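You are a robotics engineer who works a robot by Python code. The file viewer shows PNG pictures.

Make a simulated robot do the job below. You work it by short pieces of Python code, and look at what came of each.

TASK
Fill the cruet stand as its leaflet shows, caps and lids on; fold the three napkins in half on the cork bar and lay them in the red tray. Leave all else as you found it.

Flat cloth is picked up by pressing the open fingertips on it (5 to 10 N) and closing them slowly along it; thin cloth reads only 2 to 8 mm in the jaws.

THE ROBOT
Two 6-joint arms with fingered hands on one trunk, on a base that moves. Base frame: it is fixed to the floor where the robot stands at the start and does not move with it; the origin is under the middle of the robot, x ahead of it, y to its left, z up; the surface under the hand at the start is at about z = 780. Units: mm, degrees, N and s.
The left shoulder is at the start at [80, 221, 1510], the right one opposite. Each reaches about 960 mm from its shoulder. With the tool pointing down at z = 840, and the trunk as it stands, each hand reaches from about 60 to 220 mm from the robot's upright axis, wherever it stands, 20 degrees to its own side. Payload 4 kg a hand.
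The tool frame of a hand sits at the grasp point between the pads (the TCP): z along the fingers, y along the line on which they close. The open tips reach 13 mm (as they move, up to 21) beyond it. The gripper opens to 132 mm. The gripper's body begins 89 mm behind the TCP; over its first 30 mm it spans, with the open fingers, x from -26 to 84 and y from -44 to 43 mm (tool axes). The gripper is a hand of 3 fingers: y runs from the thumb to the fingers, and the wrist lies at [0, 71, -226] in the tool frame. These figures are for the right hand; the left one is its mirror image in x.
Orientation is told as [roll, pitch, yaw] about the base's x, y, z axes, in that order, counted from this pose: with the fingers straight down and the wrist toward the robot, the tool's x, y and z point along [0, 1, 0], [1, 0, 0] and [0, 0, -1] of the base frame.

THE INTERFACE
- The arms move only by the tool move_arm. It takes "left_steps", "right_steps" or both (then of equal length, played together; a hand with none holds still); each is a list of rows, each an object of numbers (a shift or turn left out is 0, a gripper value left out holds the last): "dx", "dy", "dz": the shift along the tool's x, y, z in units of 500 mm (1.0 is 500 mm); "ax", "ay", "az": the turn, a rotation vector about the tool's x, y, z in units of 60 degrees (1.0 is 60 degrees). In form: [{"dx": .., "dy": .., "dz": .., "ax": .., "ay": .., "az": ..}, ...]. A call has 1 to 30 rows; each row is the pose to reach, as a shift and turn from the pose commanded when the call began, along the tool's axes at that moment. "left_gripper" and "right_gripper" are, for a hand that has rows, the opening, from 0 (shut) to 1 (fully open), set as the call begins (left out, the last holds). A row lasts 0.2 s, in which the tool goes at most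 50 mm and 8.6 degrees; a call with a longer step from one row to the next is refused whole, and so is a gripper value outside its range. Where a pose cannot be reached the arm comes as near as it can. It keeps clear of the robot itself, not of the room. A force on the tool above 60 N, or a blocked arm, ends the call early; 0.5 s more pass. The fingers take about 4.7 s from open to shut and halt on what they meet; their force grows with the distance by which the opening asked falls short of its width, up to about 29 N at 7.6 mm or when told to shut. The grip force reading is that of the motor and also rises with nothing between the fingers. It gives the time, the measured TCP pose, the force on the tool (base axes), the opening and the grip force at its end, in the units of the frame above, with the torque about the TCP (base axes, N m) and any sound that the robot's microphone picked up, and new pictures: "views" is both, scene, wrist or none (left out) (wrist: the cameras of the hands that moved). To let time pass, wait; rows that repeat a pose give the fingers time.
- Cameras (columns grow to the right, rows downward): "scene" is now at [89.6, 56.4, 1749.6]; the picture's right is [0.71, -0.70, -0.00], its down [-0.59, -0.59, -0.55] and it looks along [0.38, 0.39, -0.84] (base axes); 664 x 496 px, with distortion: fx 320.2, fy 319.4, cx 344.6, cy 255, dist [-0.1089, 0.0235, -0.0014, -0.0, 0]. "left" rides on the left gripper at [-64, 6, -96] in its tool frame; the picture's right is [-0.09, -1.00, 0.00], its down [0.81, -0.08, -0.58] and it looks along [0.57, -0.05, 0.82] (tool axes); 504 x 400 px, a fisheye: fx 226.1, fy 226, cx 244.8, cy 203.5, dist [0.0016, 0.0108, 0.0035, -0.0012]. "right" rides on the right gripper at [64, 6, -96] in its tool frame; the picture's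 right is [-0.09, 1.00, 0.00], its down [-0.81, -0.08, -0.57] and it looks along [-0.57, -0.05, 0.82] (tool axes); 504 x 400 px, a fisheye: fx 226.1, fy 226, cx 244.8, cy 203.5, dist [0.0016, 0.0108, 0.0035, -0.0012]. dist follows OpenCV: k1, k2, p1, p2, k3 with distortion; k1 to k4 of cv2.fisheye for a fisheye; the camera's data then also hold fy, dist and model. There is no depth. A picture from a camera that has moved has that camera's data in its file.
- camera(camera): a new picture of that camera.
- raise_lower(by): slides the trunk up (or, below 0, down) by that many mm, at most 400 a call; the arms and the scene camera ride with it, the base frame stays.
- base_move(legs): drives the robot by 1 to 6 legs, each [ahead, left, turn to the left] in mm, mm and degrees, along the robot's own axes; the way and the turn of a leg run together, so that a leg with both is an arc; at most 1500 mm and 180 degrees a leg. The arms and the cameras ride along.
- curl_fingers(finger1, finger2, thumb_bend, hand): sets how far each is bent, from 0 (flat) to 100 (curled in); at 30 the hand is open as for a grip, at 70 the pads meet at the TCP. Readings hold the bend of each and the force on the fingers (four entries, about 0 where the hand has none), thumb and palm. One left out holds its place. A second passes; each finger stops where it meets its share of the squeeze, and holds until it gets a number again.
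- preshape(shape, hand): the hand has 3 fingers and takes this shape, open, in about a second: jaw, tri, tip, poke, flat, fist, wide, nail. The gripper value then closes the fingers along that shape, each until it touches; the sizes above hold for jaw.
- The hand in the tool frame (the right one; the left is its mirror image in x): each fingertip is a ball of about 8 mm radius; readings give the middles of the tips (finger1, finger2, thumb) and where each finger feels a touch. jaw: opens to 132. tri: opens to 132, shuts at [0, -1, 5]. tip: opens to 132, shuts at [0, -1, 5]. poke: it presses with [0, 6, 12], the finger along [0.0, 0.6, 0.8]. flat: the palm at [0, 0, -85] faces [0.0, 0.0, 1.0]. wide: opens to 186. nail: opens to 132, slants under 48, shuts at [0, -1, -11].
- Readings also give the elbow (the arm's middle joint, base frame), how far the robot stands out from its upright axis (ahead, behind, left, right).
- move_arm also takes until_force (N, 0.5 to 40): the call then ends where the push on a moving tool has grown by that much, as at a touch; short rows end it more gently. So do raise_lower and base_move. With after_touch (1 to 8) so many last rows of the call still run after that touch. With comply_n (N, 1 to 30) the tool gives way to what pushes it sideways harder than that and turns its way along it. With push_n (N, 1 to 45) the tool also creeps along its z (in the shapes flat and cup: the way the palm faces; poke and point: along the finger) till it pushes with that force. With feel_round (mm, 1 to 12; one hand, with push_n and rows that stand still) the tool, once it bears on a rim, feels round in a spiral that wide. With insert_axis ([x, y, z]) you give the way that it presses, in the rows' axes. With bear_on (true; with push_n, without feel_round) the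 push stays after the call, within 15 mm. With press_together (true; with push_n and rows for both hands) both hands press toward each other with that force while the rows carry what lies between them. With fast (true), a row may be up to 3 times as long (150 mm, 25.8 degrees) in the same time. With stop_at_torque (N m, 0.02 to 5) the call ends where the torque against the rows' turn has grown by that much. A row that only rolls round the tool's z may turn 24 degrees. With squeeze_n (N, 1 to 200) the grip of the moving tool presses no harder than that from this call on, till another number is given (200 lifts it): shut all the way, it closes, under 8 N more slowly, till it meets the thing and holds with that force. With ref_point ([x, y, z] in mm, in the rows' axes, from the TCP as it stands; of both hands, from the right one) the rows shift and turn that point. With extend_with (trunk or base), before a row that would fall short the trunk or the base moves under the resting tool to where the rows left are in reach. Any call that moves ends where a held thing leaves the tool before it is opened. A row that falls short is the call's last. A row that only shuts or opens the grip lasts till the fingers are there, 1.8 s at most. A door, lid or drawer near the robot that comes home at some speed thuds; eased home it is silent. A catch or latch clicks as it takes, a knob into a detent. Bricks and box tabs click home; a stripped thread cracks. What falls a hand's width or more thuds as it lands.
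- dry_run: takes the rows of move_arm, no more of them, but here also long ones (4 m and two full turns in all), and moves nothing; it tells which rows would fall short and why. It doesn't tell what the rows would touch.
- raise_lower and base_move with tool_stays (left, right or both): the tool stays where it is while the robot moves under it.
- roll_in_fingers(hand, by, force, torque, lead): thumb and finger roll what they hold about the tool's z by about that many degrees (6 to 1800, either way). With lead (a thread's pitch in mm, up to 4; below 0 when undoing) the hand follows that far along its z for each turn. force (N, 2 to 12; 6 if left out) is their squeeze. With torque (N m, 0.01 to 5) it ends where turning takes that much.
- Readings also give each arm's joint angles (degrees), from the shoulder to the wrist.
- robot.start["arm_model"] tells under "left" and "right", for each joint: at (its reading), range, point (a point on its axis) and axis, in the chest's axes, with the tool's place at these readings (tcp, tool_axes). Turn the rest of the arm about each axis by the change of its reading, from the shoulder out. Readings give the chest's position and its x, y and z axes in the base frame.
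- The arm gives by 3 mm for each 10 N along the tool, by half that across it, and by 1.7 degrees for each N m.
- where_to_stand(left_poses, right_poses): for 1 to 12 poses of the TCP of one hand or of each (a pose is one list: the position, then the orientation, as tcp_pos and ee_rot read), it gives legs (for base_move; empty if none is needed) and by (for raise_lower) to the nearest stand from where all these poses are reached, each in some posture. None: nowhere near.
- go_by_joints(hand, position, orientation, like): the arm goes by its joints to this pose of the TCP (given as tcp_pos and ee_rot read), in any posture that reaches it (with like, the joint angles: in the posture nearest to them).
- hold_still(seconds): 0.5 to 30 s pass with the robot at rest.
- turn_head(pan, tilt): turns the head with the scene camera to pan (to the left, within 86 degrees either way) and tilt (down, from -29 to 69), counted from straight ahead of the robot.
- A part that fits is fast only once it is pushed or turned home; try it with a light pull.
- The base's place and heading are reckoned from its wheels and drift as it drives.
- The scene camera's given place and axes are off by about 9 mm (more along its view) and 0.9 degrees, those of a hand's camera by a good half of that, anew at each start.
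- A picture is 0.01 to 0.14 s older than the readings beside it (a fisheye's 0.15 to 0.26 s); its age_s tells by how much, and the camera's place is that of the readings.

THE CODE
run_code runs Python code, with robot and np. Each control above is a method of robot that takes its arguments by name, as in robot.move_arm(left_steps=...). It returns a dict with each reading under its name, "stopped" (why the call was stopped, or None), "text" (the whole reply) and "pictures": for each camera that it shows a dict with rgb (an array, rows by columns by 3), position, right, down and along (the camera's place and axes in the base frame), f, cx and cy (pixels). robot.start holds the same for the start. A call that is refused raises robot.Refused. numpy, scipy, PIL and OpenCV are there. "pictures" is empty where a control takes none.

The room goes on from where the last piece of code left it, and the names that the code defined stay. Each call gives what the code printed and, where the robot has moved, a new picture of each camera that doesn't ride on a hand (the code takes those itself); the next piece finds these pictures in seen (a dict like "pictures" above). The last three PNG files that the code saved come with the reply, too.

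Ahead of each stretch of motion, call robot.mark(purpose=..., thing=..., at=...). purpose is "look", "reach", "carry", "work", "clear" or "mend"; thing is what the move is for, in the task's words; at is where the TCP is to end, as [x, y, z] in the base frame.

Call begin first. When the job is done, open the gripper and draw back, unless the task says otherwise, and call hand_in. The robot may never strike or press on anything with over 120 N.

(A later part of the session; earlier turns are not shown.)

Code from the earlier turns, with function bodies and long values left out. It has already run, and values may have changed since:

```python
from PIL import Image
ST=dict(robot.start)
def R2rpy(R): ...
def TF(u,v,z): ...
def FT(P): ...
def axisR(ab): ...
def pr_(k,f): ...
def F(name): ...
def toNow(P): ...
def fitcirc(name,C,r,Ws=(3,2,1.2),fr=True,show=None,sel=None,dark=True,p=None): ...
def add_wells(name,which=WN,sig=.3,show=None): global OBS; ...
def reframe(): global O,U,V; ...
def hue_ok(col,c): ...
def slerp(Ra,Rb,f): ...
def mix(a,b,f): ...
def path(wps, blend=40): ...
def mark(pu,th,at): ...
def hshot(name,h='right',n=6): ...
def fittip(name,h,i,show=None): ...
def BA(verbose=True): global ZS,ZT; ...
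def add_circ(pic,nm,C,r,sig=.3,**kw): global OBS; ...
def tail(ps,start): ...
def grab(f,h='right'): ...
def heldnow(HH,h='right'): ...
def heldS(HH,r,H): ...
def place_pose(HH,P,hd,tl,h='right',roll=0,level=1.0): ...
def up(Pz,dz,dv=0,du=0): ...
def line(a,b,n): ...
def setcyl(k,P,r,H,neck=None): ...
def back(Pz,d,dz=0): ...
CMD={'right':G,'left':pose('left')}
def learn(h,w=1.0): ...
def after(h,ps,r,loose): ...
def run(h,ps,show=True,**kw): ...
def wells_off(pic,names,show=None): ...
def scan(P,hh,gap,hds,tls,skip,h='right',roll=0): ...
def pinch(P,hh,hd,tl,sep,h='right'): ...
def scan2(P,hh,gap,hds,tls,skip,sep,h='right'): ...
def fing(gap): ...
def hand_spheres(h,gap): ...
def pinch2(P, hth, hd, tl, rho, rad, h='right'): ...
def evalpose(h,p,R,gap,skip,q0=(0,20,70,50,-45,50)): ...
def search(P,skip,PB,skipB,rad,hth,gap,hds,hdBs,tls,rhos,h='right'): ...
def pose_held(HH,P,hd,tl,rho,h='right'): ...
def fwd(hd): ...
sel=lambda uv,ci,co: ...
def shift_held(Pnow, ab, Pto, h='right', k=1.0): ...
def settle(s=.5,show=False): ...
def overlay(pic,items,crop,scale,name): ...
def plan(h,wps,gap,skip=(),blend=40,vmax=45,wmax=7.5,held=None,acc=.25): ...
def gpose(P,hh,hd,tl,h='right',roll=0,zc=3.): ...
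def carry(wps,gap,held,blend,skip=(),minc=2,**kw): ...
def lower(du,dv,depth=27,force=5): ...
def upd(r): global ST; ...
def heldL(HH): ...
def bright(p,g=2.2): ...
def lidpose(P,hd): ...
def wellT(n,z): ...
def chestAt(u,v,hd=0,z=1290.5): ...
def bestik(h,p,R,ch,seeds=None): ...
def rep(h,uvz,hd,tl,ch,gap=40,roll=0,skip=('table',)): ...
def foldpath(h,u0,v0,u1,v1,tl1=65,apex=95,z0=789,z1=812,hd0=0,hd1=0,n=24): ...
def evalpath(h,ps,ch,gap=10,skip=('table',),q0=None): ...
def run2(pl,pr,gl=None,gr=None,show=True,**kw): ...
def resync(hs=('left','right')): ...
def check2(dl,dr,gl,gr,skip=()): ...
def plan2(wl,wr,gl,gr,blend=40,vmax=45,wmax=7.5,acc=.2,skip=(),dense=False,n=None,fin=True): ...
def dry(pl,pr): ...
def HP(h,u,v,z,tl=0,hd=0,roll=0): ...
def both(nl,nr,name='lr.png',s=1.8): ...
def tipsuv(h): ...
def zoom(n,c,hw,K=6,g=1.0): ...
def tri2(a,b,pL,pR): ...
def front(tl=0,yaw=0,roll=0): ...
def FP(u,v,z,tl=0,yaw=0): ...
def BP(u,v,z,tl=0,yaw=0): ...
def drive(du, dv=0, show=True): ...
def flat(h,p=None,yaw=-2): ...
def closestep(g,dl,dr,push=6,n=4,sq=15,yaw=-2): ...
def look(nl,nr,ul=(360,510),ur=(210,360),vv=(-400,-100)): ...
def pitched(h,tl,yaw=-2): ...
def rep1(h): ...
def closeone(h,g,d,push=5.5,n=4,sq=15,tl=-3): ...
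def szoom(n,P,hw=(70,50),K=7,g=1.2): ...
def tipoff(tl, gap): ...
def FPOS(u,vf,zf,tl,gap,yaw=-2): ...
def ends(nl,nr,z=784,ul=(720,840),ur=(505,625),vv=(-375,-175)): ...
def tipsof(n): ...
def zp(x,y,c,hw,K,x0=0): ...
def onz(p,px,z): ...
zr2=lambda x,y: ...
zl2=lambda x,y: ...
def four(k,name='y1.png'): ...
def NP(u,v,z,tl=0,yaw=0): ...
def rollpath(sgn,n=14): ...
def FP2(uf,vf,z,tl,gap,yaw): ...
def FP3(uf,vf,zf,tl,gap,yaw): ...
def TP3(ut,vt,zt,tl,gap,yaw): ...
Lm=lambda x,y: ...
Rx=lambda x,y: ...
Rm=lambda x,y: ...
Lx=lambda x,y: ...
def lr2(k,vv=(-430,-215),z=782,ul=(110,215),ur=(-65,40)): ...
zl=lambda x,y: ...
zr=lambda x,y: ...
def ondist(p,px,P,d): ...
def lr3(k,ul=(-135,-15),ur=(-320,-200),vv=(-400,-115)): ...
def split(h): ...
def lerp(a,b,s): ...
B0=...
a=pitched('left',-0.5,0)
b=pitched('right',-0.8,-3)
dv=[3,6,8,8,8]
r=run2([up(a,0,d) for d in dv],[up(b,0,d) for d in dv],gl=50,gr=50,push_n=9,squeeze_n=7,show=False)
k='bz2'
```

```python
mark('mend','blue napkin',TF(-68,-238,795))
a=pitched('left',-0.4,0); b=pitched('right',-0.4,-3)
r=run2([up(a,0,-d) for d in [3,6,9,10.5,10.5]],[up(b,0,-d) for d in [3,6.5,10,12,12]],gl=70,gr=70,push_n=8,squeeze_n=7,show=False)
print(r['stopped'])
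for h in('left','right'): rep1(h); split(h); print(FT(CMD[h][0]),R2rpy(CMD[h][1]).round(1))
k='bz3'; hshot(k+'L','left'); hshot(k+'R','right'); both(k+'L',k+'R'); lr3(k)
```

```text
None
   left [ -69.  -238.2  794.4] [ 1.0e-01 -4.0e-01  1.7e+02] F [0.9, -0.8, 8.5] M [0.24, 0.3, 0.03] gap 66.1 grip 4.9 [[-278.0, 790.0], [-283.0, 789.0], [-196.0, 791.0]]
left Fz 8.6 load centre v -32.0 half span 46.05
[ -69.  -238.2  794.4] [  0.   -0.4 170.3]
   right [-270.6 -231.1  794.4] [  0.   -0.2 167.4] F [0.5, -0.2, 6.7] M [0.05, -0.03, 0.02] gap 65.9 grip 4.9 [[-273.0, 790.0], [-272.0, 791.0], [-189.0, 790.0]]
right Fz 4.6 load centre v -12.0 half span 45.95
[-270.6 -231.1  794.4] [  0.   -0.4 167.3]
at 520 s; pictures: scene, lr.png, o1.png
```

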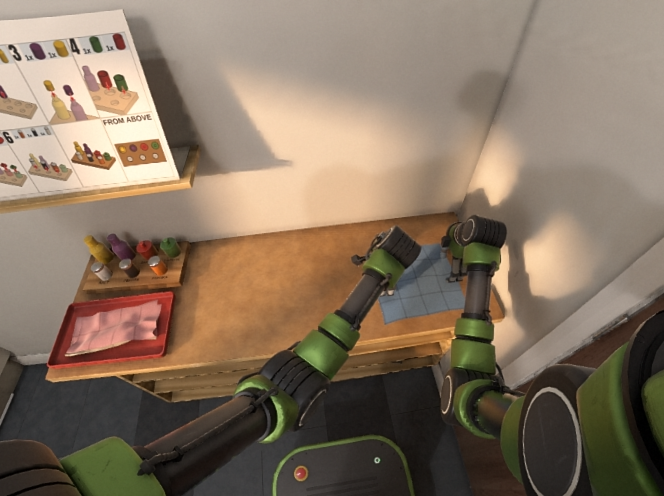

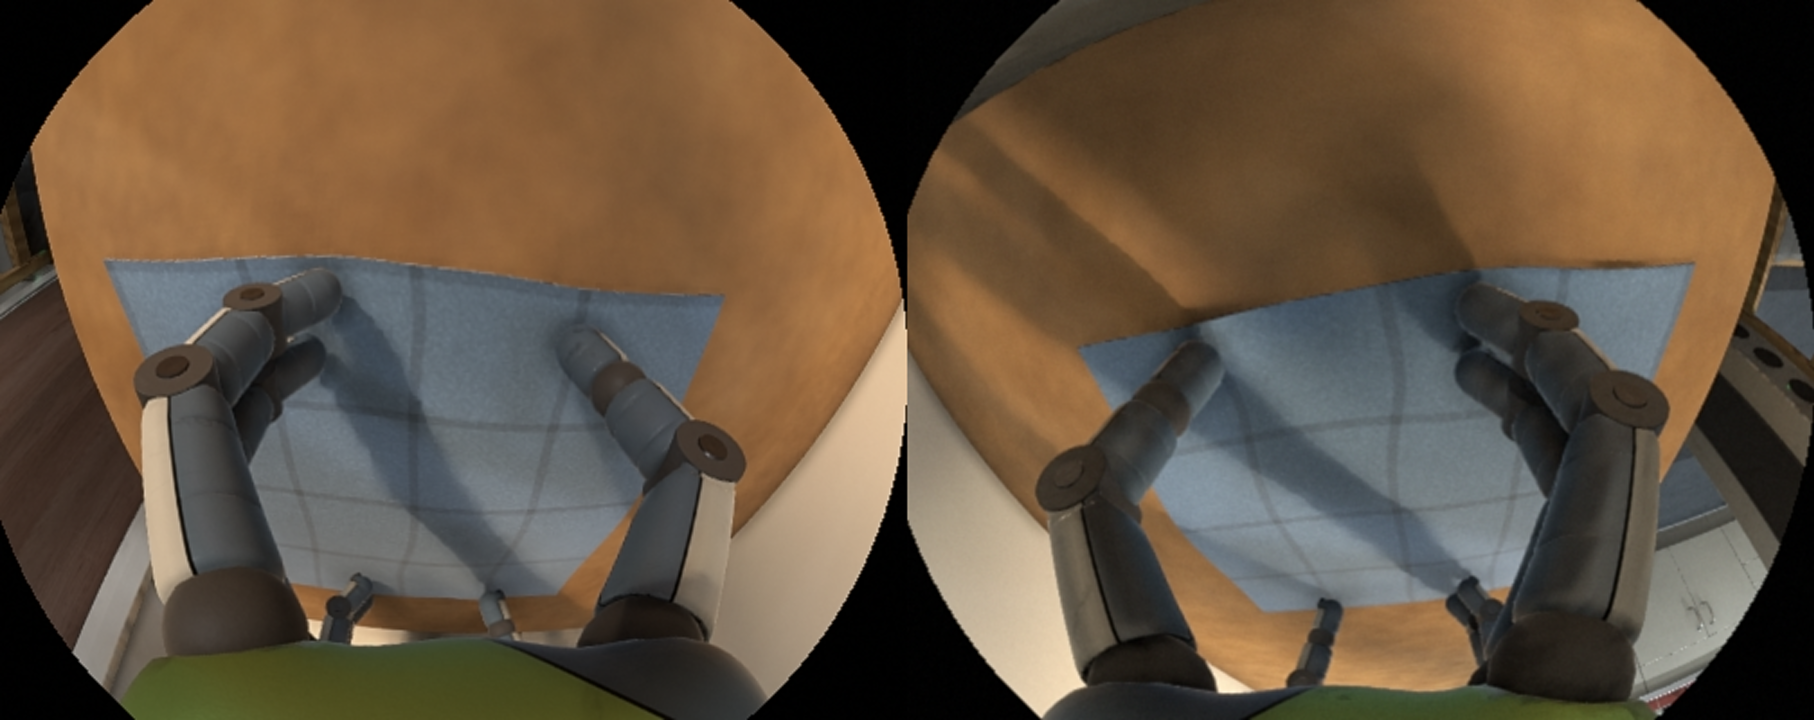

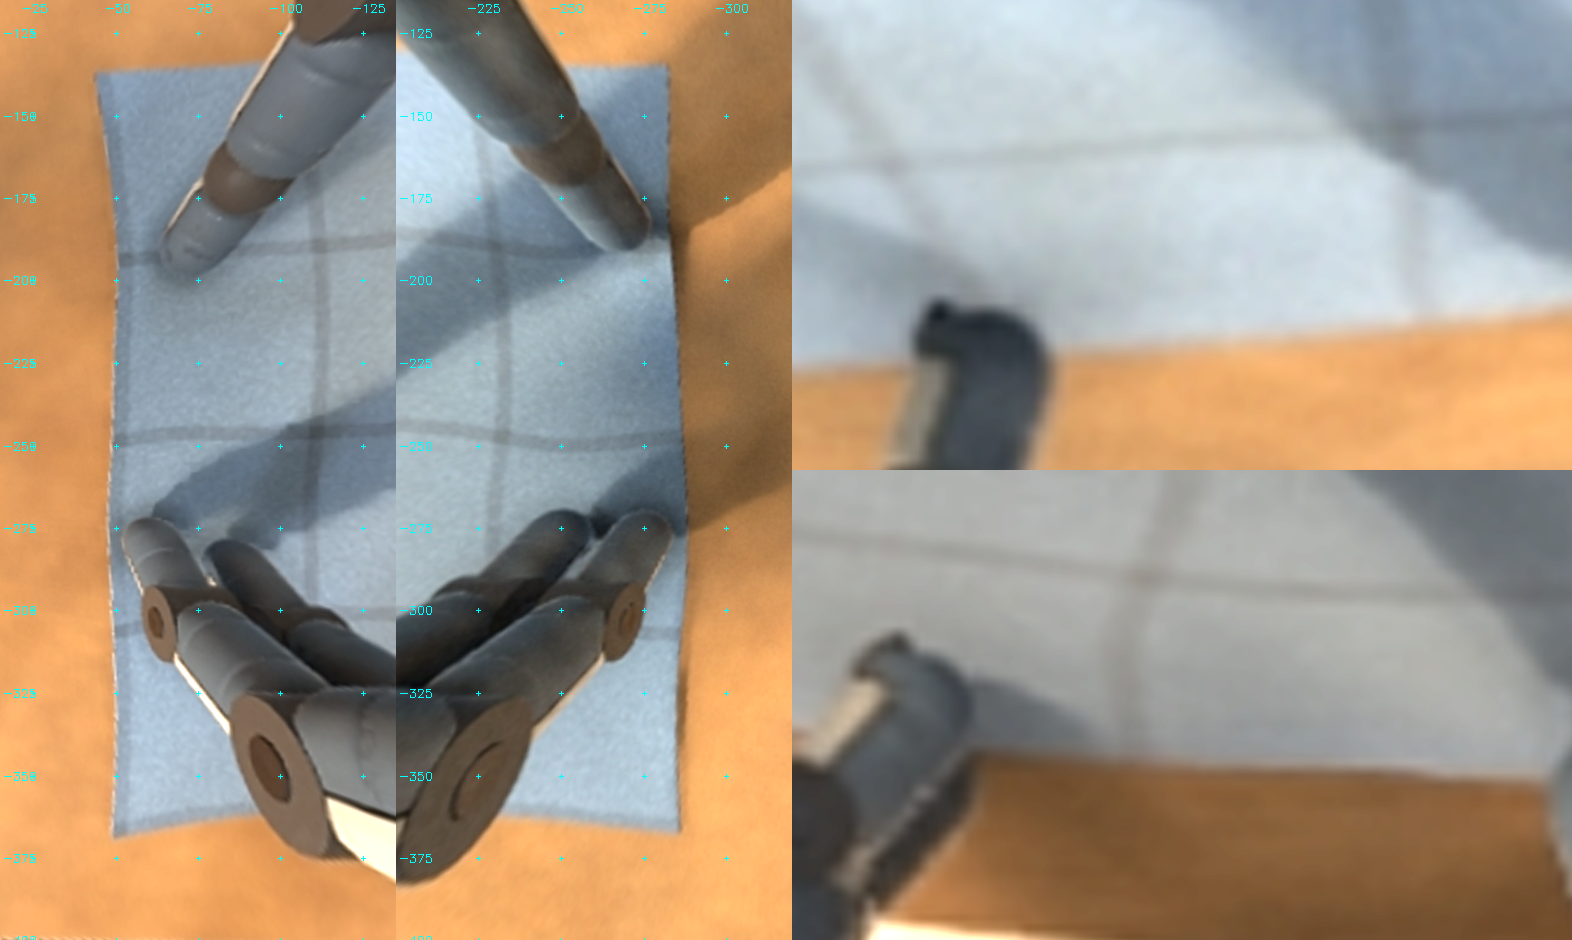

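```python
mark('reach','blue napkin',TF(-69,-258,795))
L1=BP(-69,-258,794.4,-0.5,0); R1=BP(-270,-259.5,794.4,-0.5,-3)
ss=[0,0.05,0.45,0.9,1,1]; zz=[6,10,10,9,6,3]
pl=[up(lerp(CMD['left'],L1,s),z) for s,z in zip(ss,zz)]; pr=[up(lerp(CMD['right'],R1,s),z) for s,z in zip(ss,zz)]
check2([CMD['left']]+pl,[CMD['right']]+pr,70,70)
r=run2(pl,pr,show=False); print(r['stopped'])
for h in('left','right'): rep1(h); split(h)
if not r['stopped']:
    r=run2([CMD['left']]*4,[CMD['right']]*4,push_n=9,squeeze_n=7,show=False); print(r['stopped'])
    for h in('left','right'): rep1(h); split(h); print(FT(CMD[h][0]),R2rpy(CMD[h][1]).round(1))
k='bz4'; hshot(k+'L','left'); hshot(k+'R','right'); lr3(k)
```

```text
left 6 rows; ik err 0.0 clear [('table', 2), ('wall', 172), ('side', 252), ('trN', 358)] q end [-46.0, 31.0, 71.0, -29.0, -75.0, -132.0] min|j6| 72.0 margin 39 max dq 1.4
right 6 rows; ik err 0.0 clear [('table', 2), ('side', 15), ('wall', 165), ('shelf', 585)] q end [23.0, 10.0, 103.0, 13.0, -76.0, 160.0] min|j6| 73.0 margin 11 max dq 1.5
 arm gap 86.1
stopped in row 4 (right hand): the held thing left the tool; the commanded pose is now the measured one
   left [ -68.7 -250.   799.2] [  0.   -0.5 170. ] F [1.0, -1.0, -0.6] M [0.18, 0.11, 0.03] gap 69.7 grip 0.1 [[-293.0, 794.0], [-292.0, 794.0], [-206.0, 795.0]]
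left Fz -0.5 load centre v 159.1 half span 47.85
   right [-270.1 -247.9  800.2] [-1.000e-01 -3.000e-01  1.674e+02] F [0.6, 0.3, 0.4] M [-0.06, 0.1, -0.01] gap 68.3 grip 0.0 [[-291.0, 795.0], [-289.0, 795.0], [-204.0, 796.0]]
right Fz -1.7 load centre v 96.9 half span 47.15
at 521 s; pictures: scene, o1.png
```

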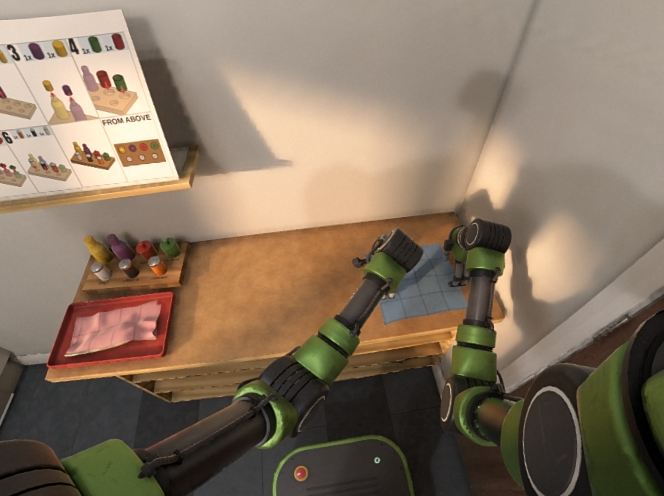

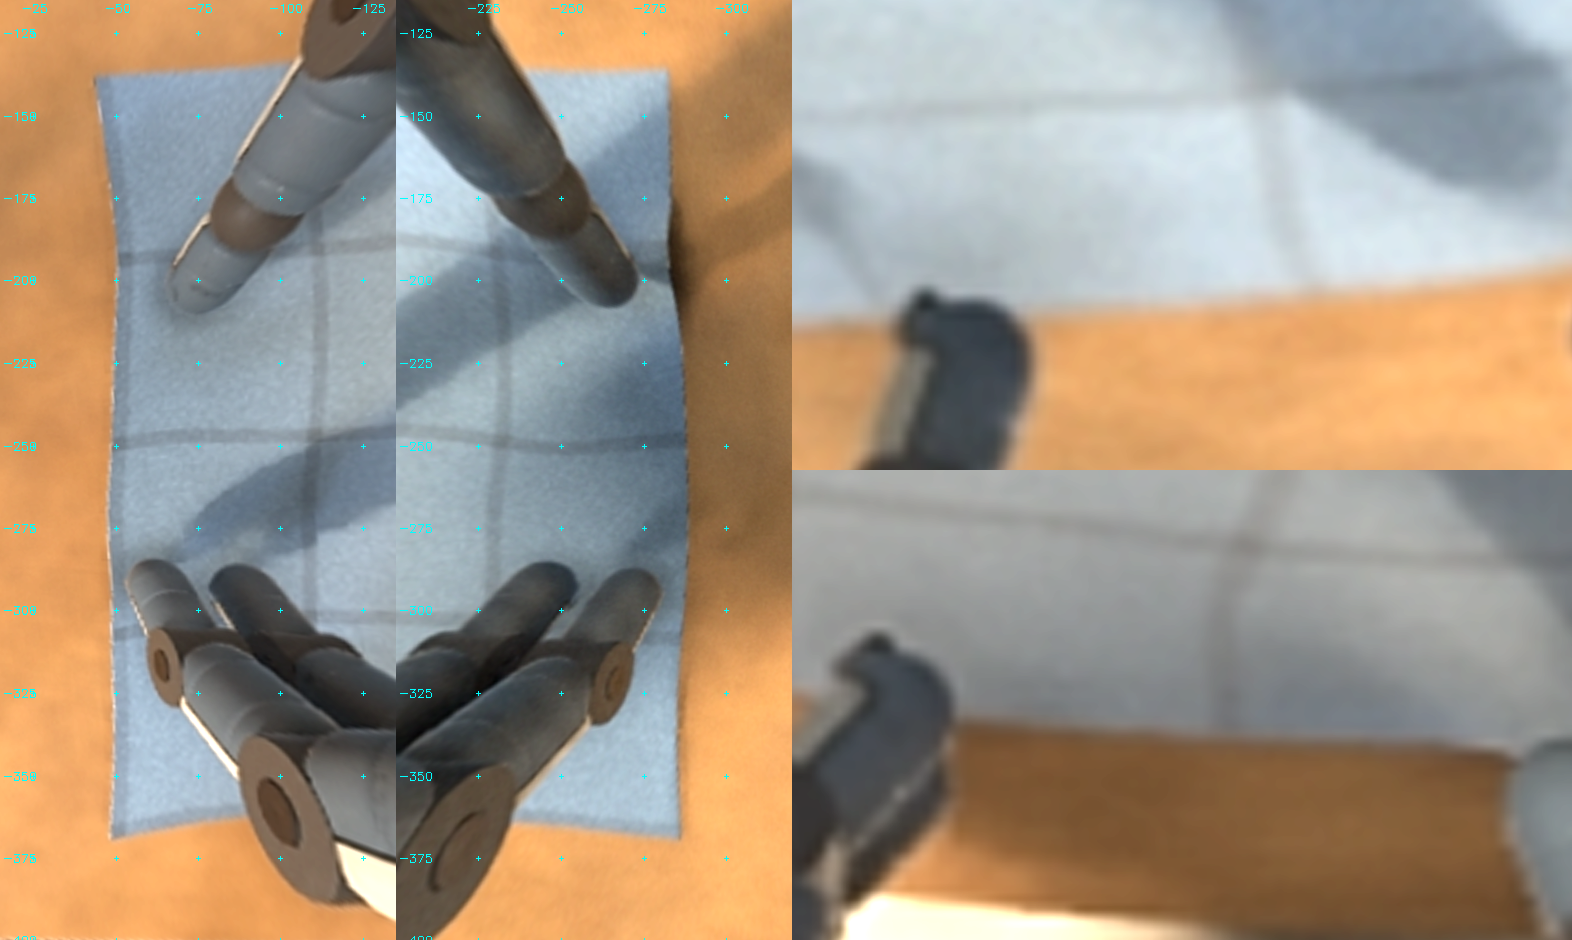

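```python
for h in('left','right'): B0[h]=(np.array(ST[h+'_wrist_force']),np.array(ST[h+'_moment']))
resync()
L1=BP(-69,-258,795,-0.5,0); R1=BP(-270,-259.5,795,-0.5,-3)
ss=[.6,1,1]; zz=[2,2,0]
pl=[up(lerp(CMD['left'],L1,s),z) for s,z in zip(ss,zz)]; pr=[up(lerp(CMD['right'],R1,s),z) for s,z in zip(ss,zz)]
r=run2(pl,pr,show=False); print(r['stopped'])
for h in('left','right'): rep1(h); split(h)
if not r['stopped']:
    r=run2([CMD['left']]*4,[CMD['right']]*4,push_n=9,squeeze_n=7,show=False); print(r['stopped'])
    for h in('left','right'): rep1(h); split(h); print(FT(CMD[h][0]),R2rpy(CMD[h][1]).round(1))
k='bz4'; hshot(k+'L','left'); hshot(k+'R','right'); lr3(k)
```

```text
None
   left [ -69.  -257.6  795.3] [  0.   -0.5 170. ] F [0.4, 0.1, 0.4] M [0.13, -0.02, 0.02] gap 70.0 grip 0.1 [[-300.0, 790.0], [-300.0, 790.0], [-213.0, 792.0]]
left Fz 1.0 load centre v 147.6 half span 48.0
   right [-269.9 -259.1  795.5] [  0.   -0.3 167.5] F [0.6, -0.7, 0.2] M [0.09, 0.09, -0.01] gap 68.5 grip 0.0 [[-302.0, 791.0], [-301.0, 790.0], [-215.0, 792.0]]
right Fz -0.2 load centre v 91.3 half span 47.25
None
   left [ -68.9 -257.3  794.7] [ 1.0e-01 -3.0e-01  1.7e+02] F [-0.1, 0.4, 11.2] M [0.23, -0.03, 0.08] gap 69.2 grip 0.0 [[-300.0, 790.0], [-300.0, 789.0], [-213.0, 791.0]]
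left Fz 11.8 load centre v 12.5 half span 47.6
[ -68.9 -257.3  794.7] [  0.   -0.5 170.3]
   right [-269.7 -259.1  794.4] [  0.   -0.6 167.5] F [0.0, -0.7, 10.2] M [0.05, 0.13, 0.0] gap 69.2 grip 0.1 [[-302.0, 790.0], [-301.0, 790.0], [-215.0, 790.0]]
right Fz 9.8 load centre v -4.3 half span 47.6
[-269.7 -259.1  794.4] [  0.   -0.5 167.3]
at 523 s; pictures: scene, o1.png
```

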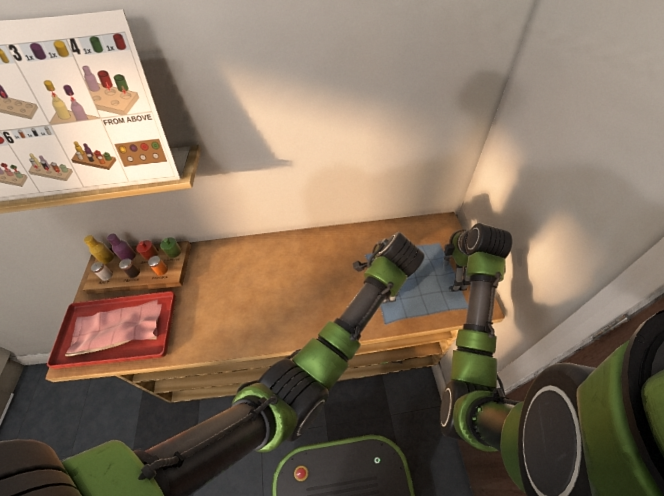

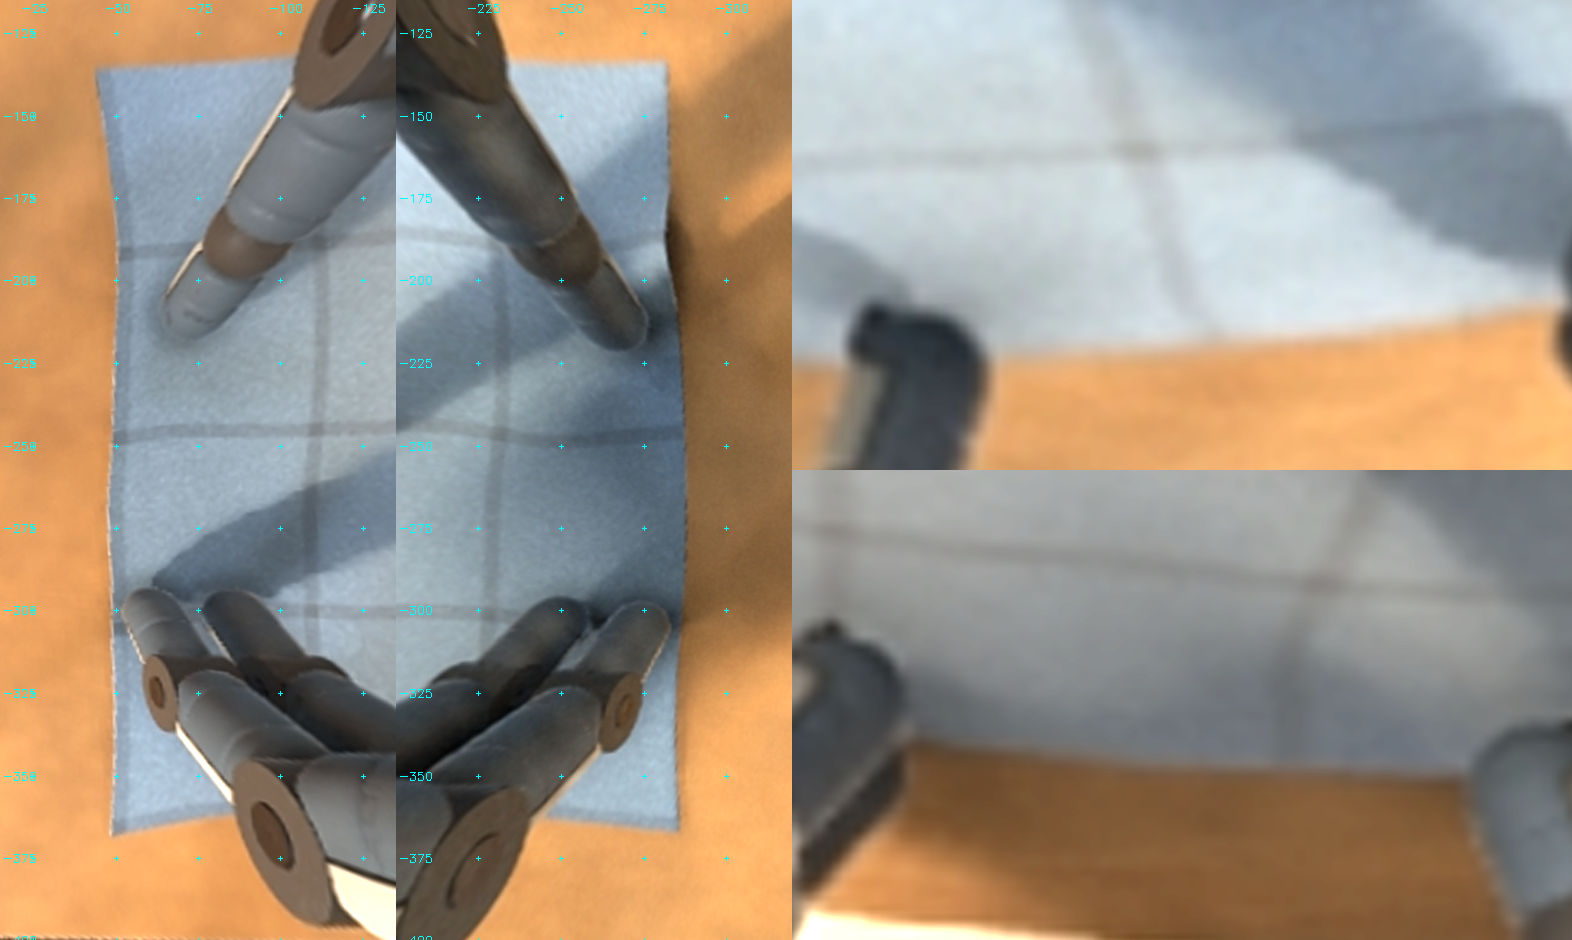

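```python
mark('work','blue napkin',TF(-69,-249,795))
a=pitched('left',-0.2,0); b=pitched('right',-0.4,-3)
dv=[3,6,8,8,8]
r=run2([up(a,0,d) for d in dv],[up(b,0,d) for d in dv],gl=53,gr=53,push_n=9,squeeze_n=7,show=False)
print(r['stopped'])
for h in('left','right'): rep1(h); split(h); print(FT(CMD[h][0]),R2rpy(CMD[h][1]).round(1))
k='bz5'; hshot(k+'L','left'); hshot(k+'R','right'); both(k+'L',k+'R'); lr3(k)
```

```text
None
   left [ -69.7 -249.1  794.3] [ 1.0e-01 -1.0e-01  1.7e+02] F [1.6, -1.0, 7.1] M [0.12, 0.03, 0.04] gap 49.8 grip 3.5 [[-283.0, 790.0], [-282.0, 790.0], [-218.0, 791.0]]
left Fz 7.7 load centre v 10.5 half span 37.9
[ -69.7 -249.1  794.3] [  0.   -0.2 170.3]
   right [-270.4 -252.6  793.9] [ 1.000e-01 -1.000e+00  1.673e+02] F [-5.3, 0.7, 7.9] M [0.1, 0.25, -0.05] gap 50.3 grip 3.4 [[-294.0, 790.0], [-284.0, 790.0], [-225.0, 790.0]]
right Fz 7.5 load centre v -12.4 half span 38.15
[-270.4 -252.6  793.9] [ 1.000e-01 -1.000e+00  1.673e+02]
at 525 s; pictures: scene, lr.png, o1.png
```

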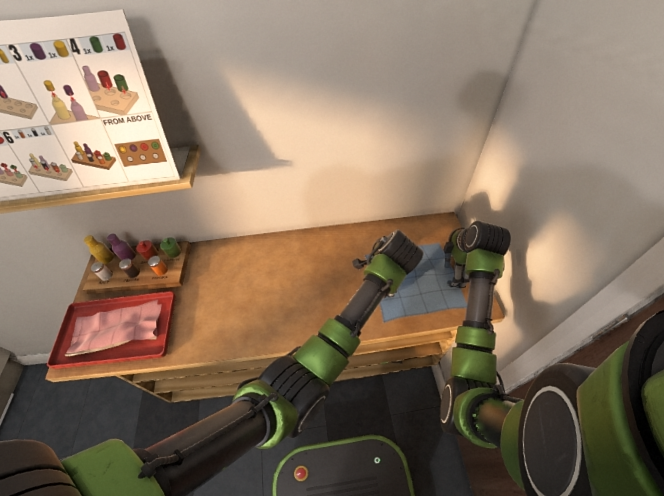

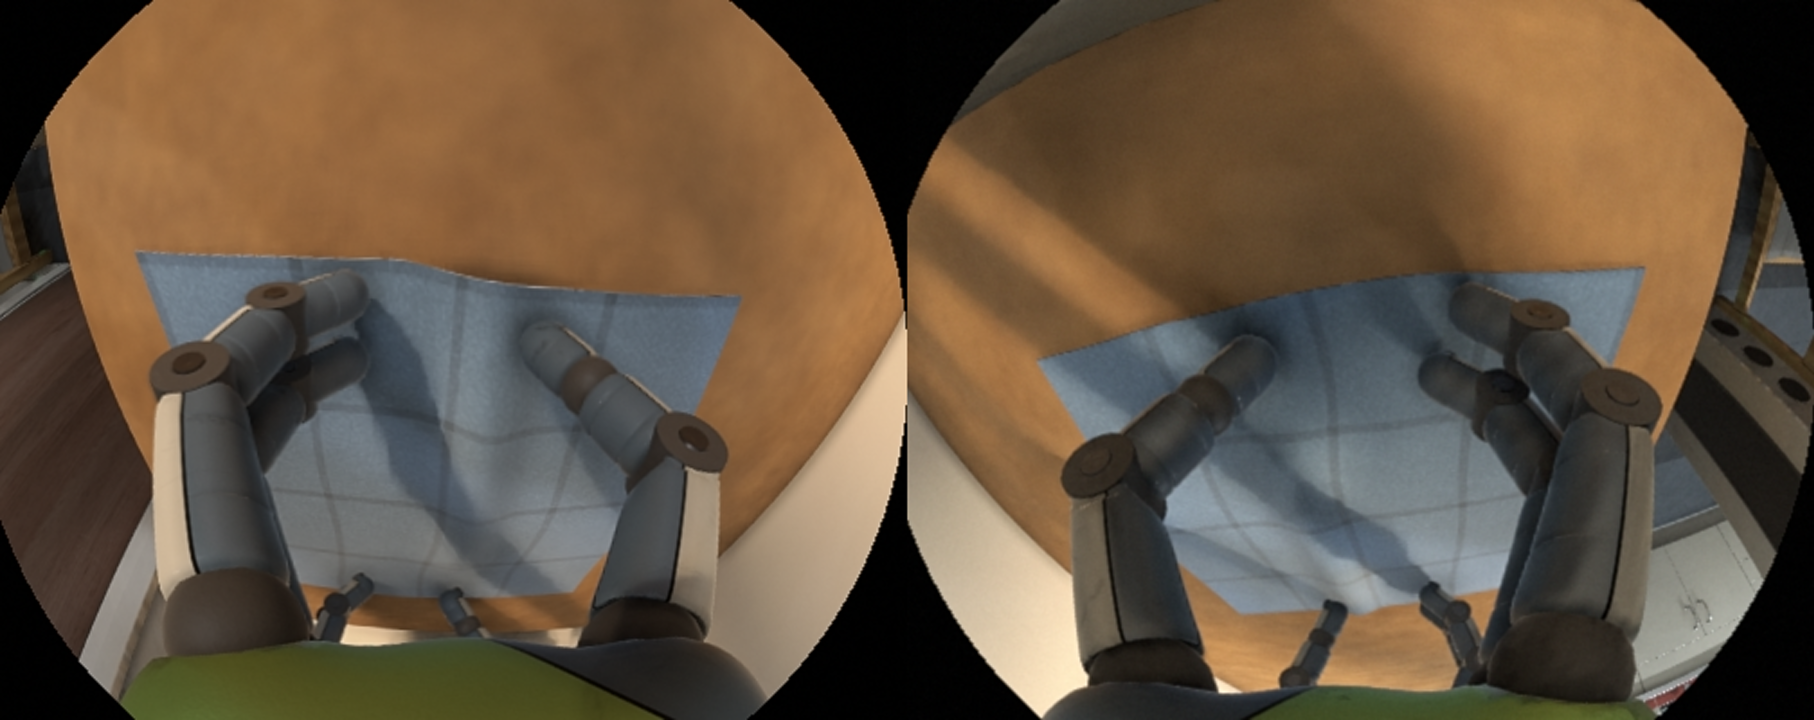

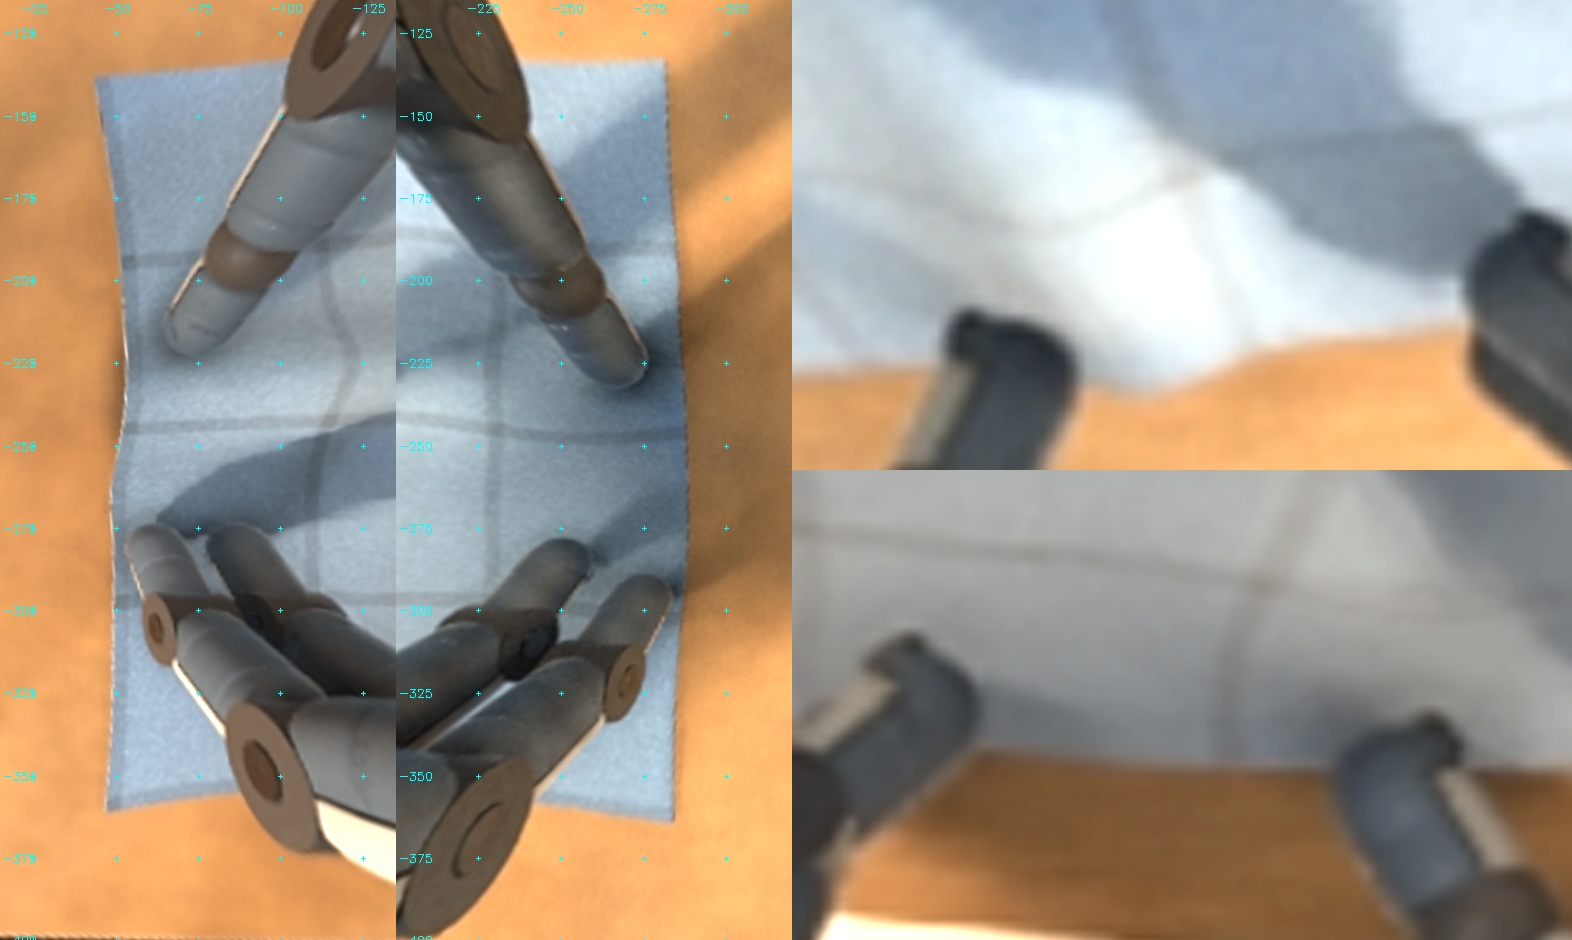

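```python
a=pitched('left',0.0,0)
dv=[2,4,5,5,5]
r=run('left',[up(a,0,d) for d in dv],grip=38,push_n=10,squeeze_n=7.5,show=False)
print(r['stopped'])
for h in('left','right'): rep1(h); split(h); print(FT(CMD[h][0]),R2rpy(CMD[h][1]).round(1))
k='bz6'; hshot(k+'L','left'); hshot(k+'R','right'); both(k+'L',k+'R'); lr3(k)
```

```text
None
   left [ -70.2 -246.4  794.2] [  0.   -0.4 170.3] F [-4.1, -0.1, 9.5] M [0.19, 0.18, 0.06] gap 35.1 grip 2.6 [[-273.0, 790.0], [-271.0, 790.0], [-225.0, 791.0]]
left Fz 10.1 load centre v 0.2 half span 30.55
[ -70.2 -246.4  794.2] [  0.    0.  170.3]
   right [-270.4 -252.8  794.3] [ 1.000e-01 -8.000e-01  1.673e+02] F [-4.4, 0.4, 8.1] M [0.1, 0.16, -0.04] gap 49.8 grip 0.9 [[-292.0, 789.0], [-284.0, 790.0], [-222.0, 792.0]]
right Fz 7.7 load centre v -2.3 half span 37.9
[-270.4 -252.6  793.9] [ 1.000e-01 -1.000e+00  1.673e+02]
at 527 s; pictures: scene, lr.png, o1.png
```

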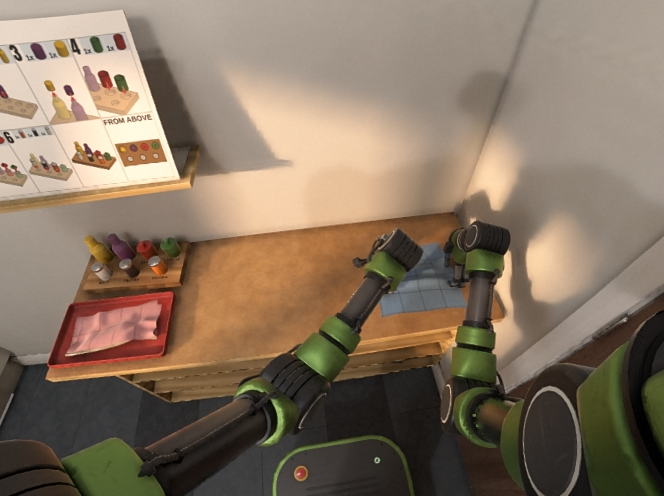

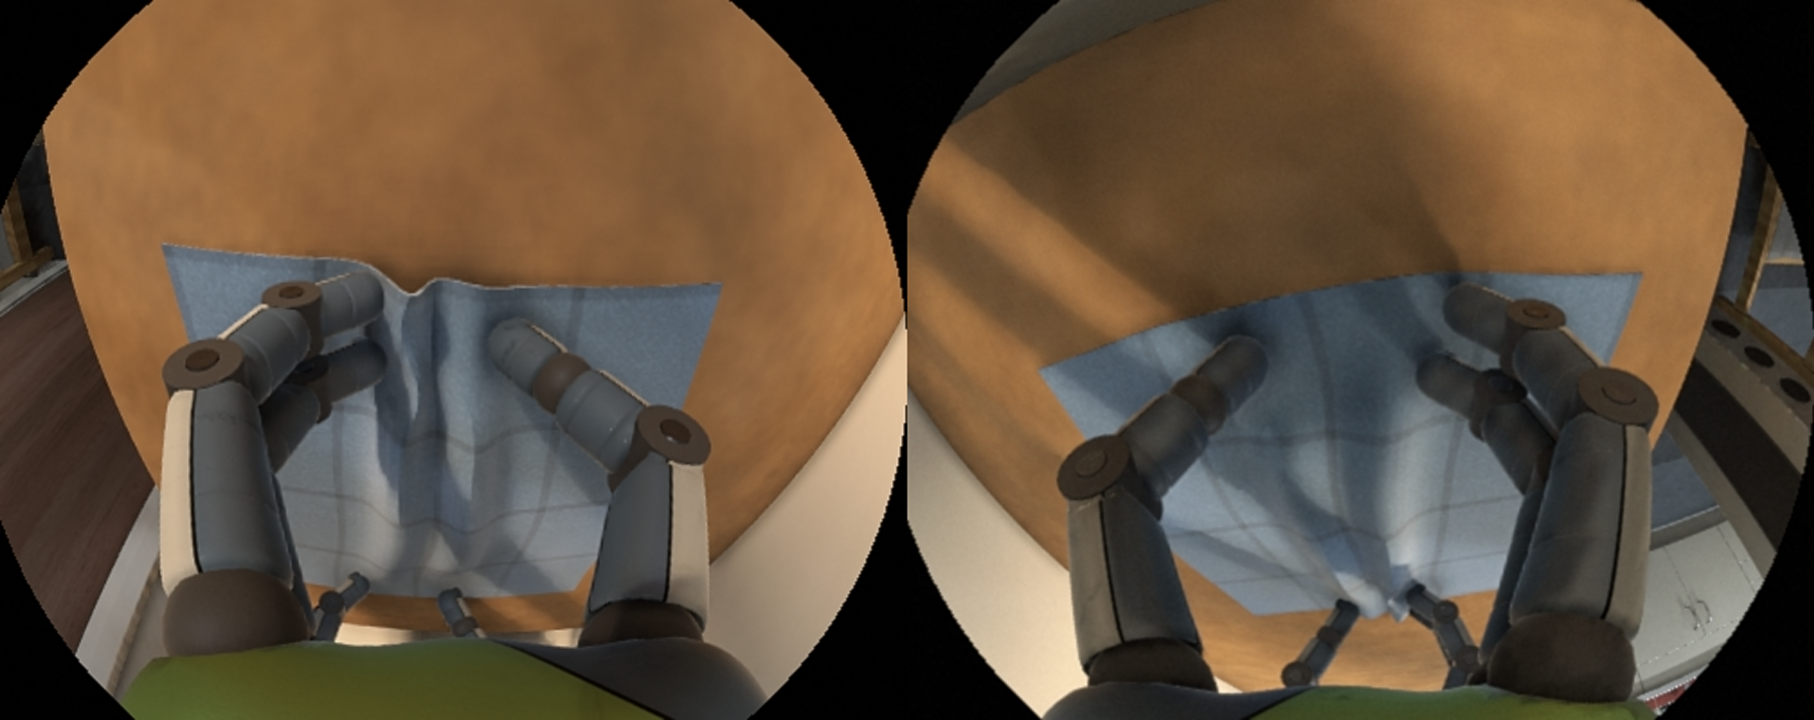

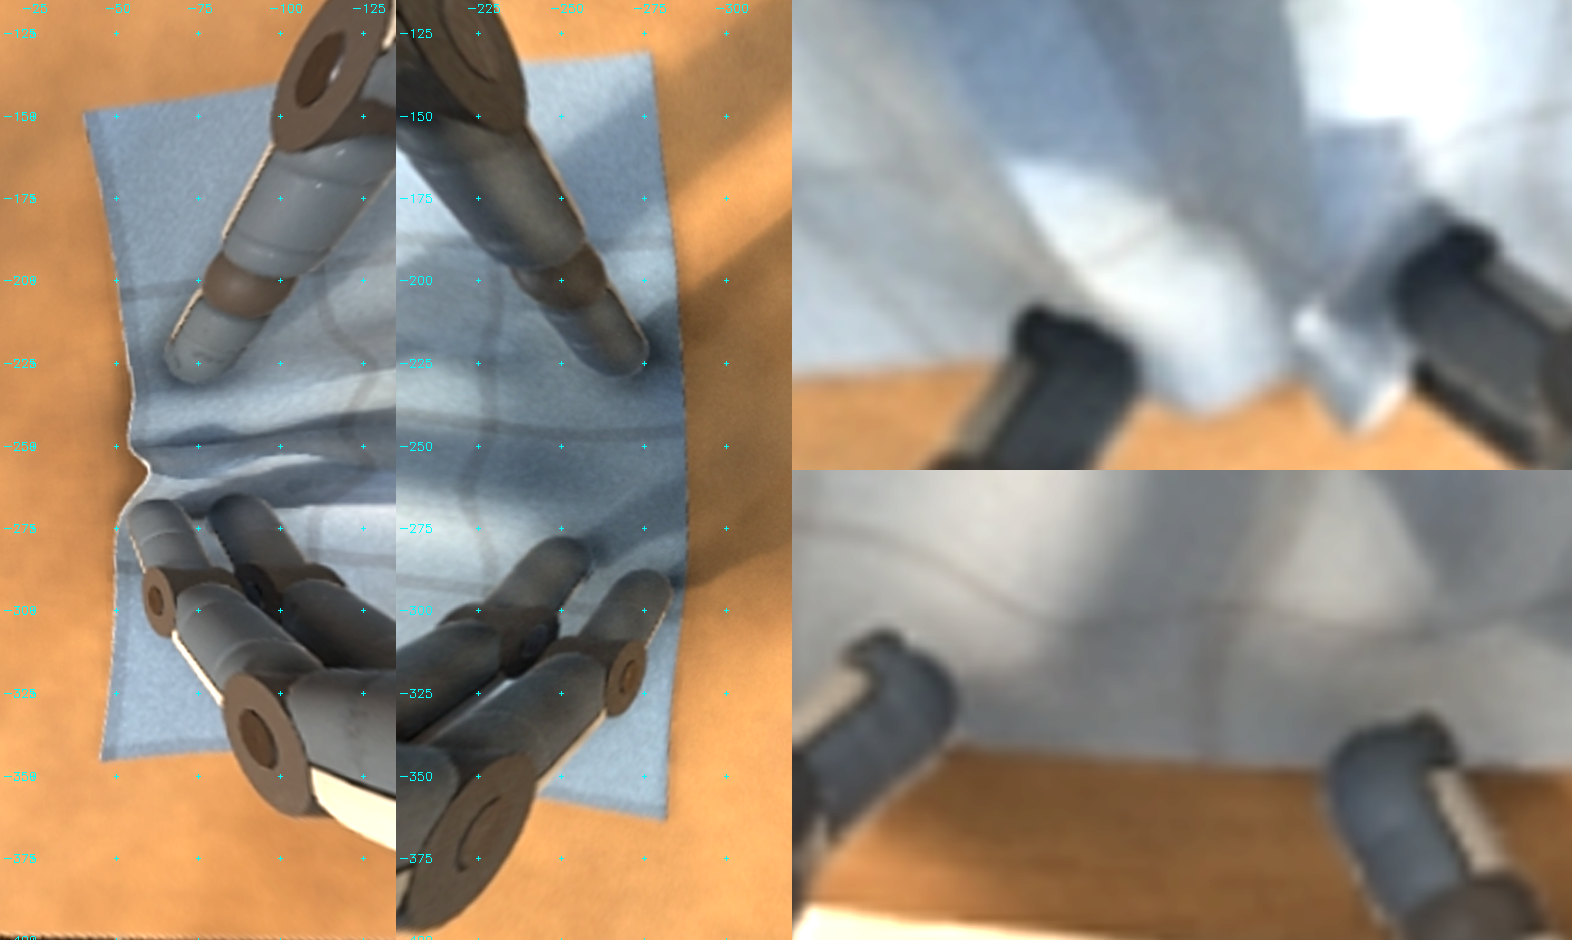

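```python
mark('mend','blue napkin',TF(-69,-254,795))
a=pitched('left',-0.3,0)
r=run('left',[up(a,0,-d,0.15*d) for d in [1.5,3,4.5,6,7.5,7.5,7.5]],grip=70,push_n=8,squeeze_n=7,show=False)
print(r['stopped'])
for h in('left','right'): rep1(h); split(h); print(FT(CMD[h][0]),R2rpy(CMD[h][1]).round(1))
k='bz7'; hshot(k+'L','left'); hshot(k+'R','right'); both(k+'L',k+'R'); lr3(k)
```

```text
stopped in row 7 (right hand): the held thing left the tool; the commanded pose is now the measured one
   left [ -69.1 -249.   794.8] [ 1.000e-01 -2.000e-01  1.702e+02] F [1.8, -0.8, 1.7] M [0.15, -0.01, 0.03] gap 59.4 grip 7.3 [[-284.0, 790.0], [-285.0, 790.0], [-209.0, 791.0]]
left Fz 2.3 load centre v 49.0 half span 42.7
[ -69.1 -249.   794.8] [  0.   -0.3 170.3]
   right [-270.5 -251.   795. ] [ 1.000e-01 -1.000e+00  1.672e+02] F [-2.2, 0.1, 4.7] M [-0.07, -0.17, -0.02] gap 52.6 grip 0.0 [[-284.0, 791.0], [-286.0, 790.0], [-215.0, 790.0]]
right Fz 4.3 load centre v 71.1 half span 39.3
[-270.4 -252.6  793.9] [ 1.000e-01 -1.000e+00  1.673e+02]
at 529 s; pictures: scene, lr.png, o1.png
```

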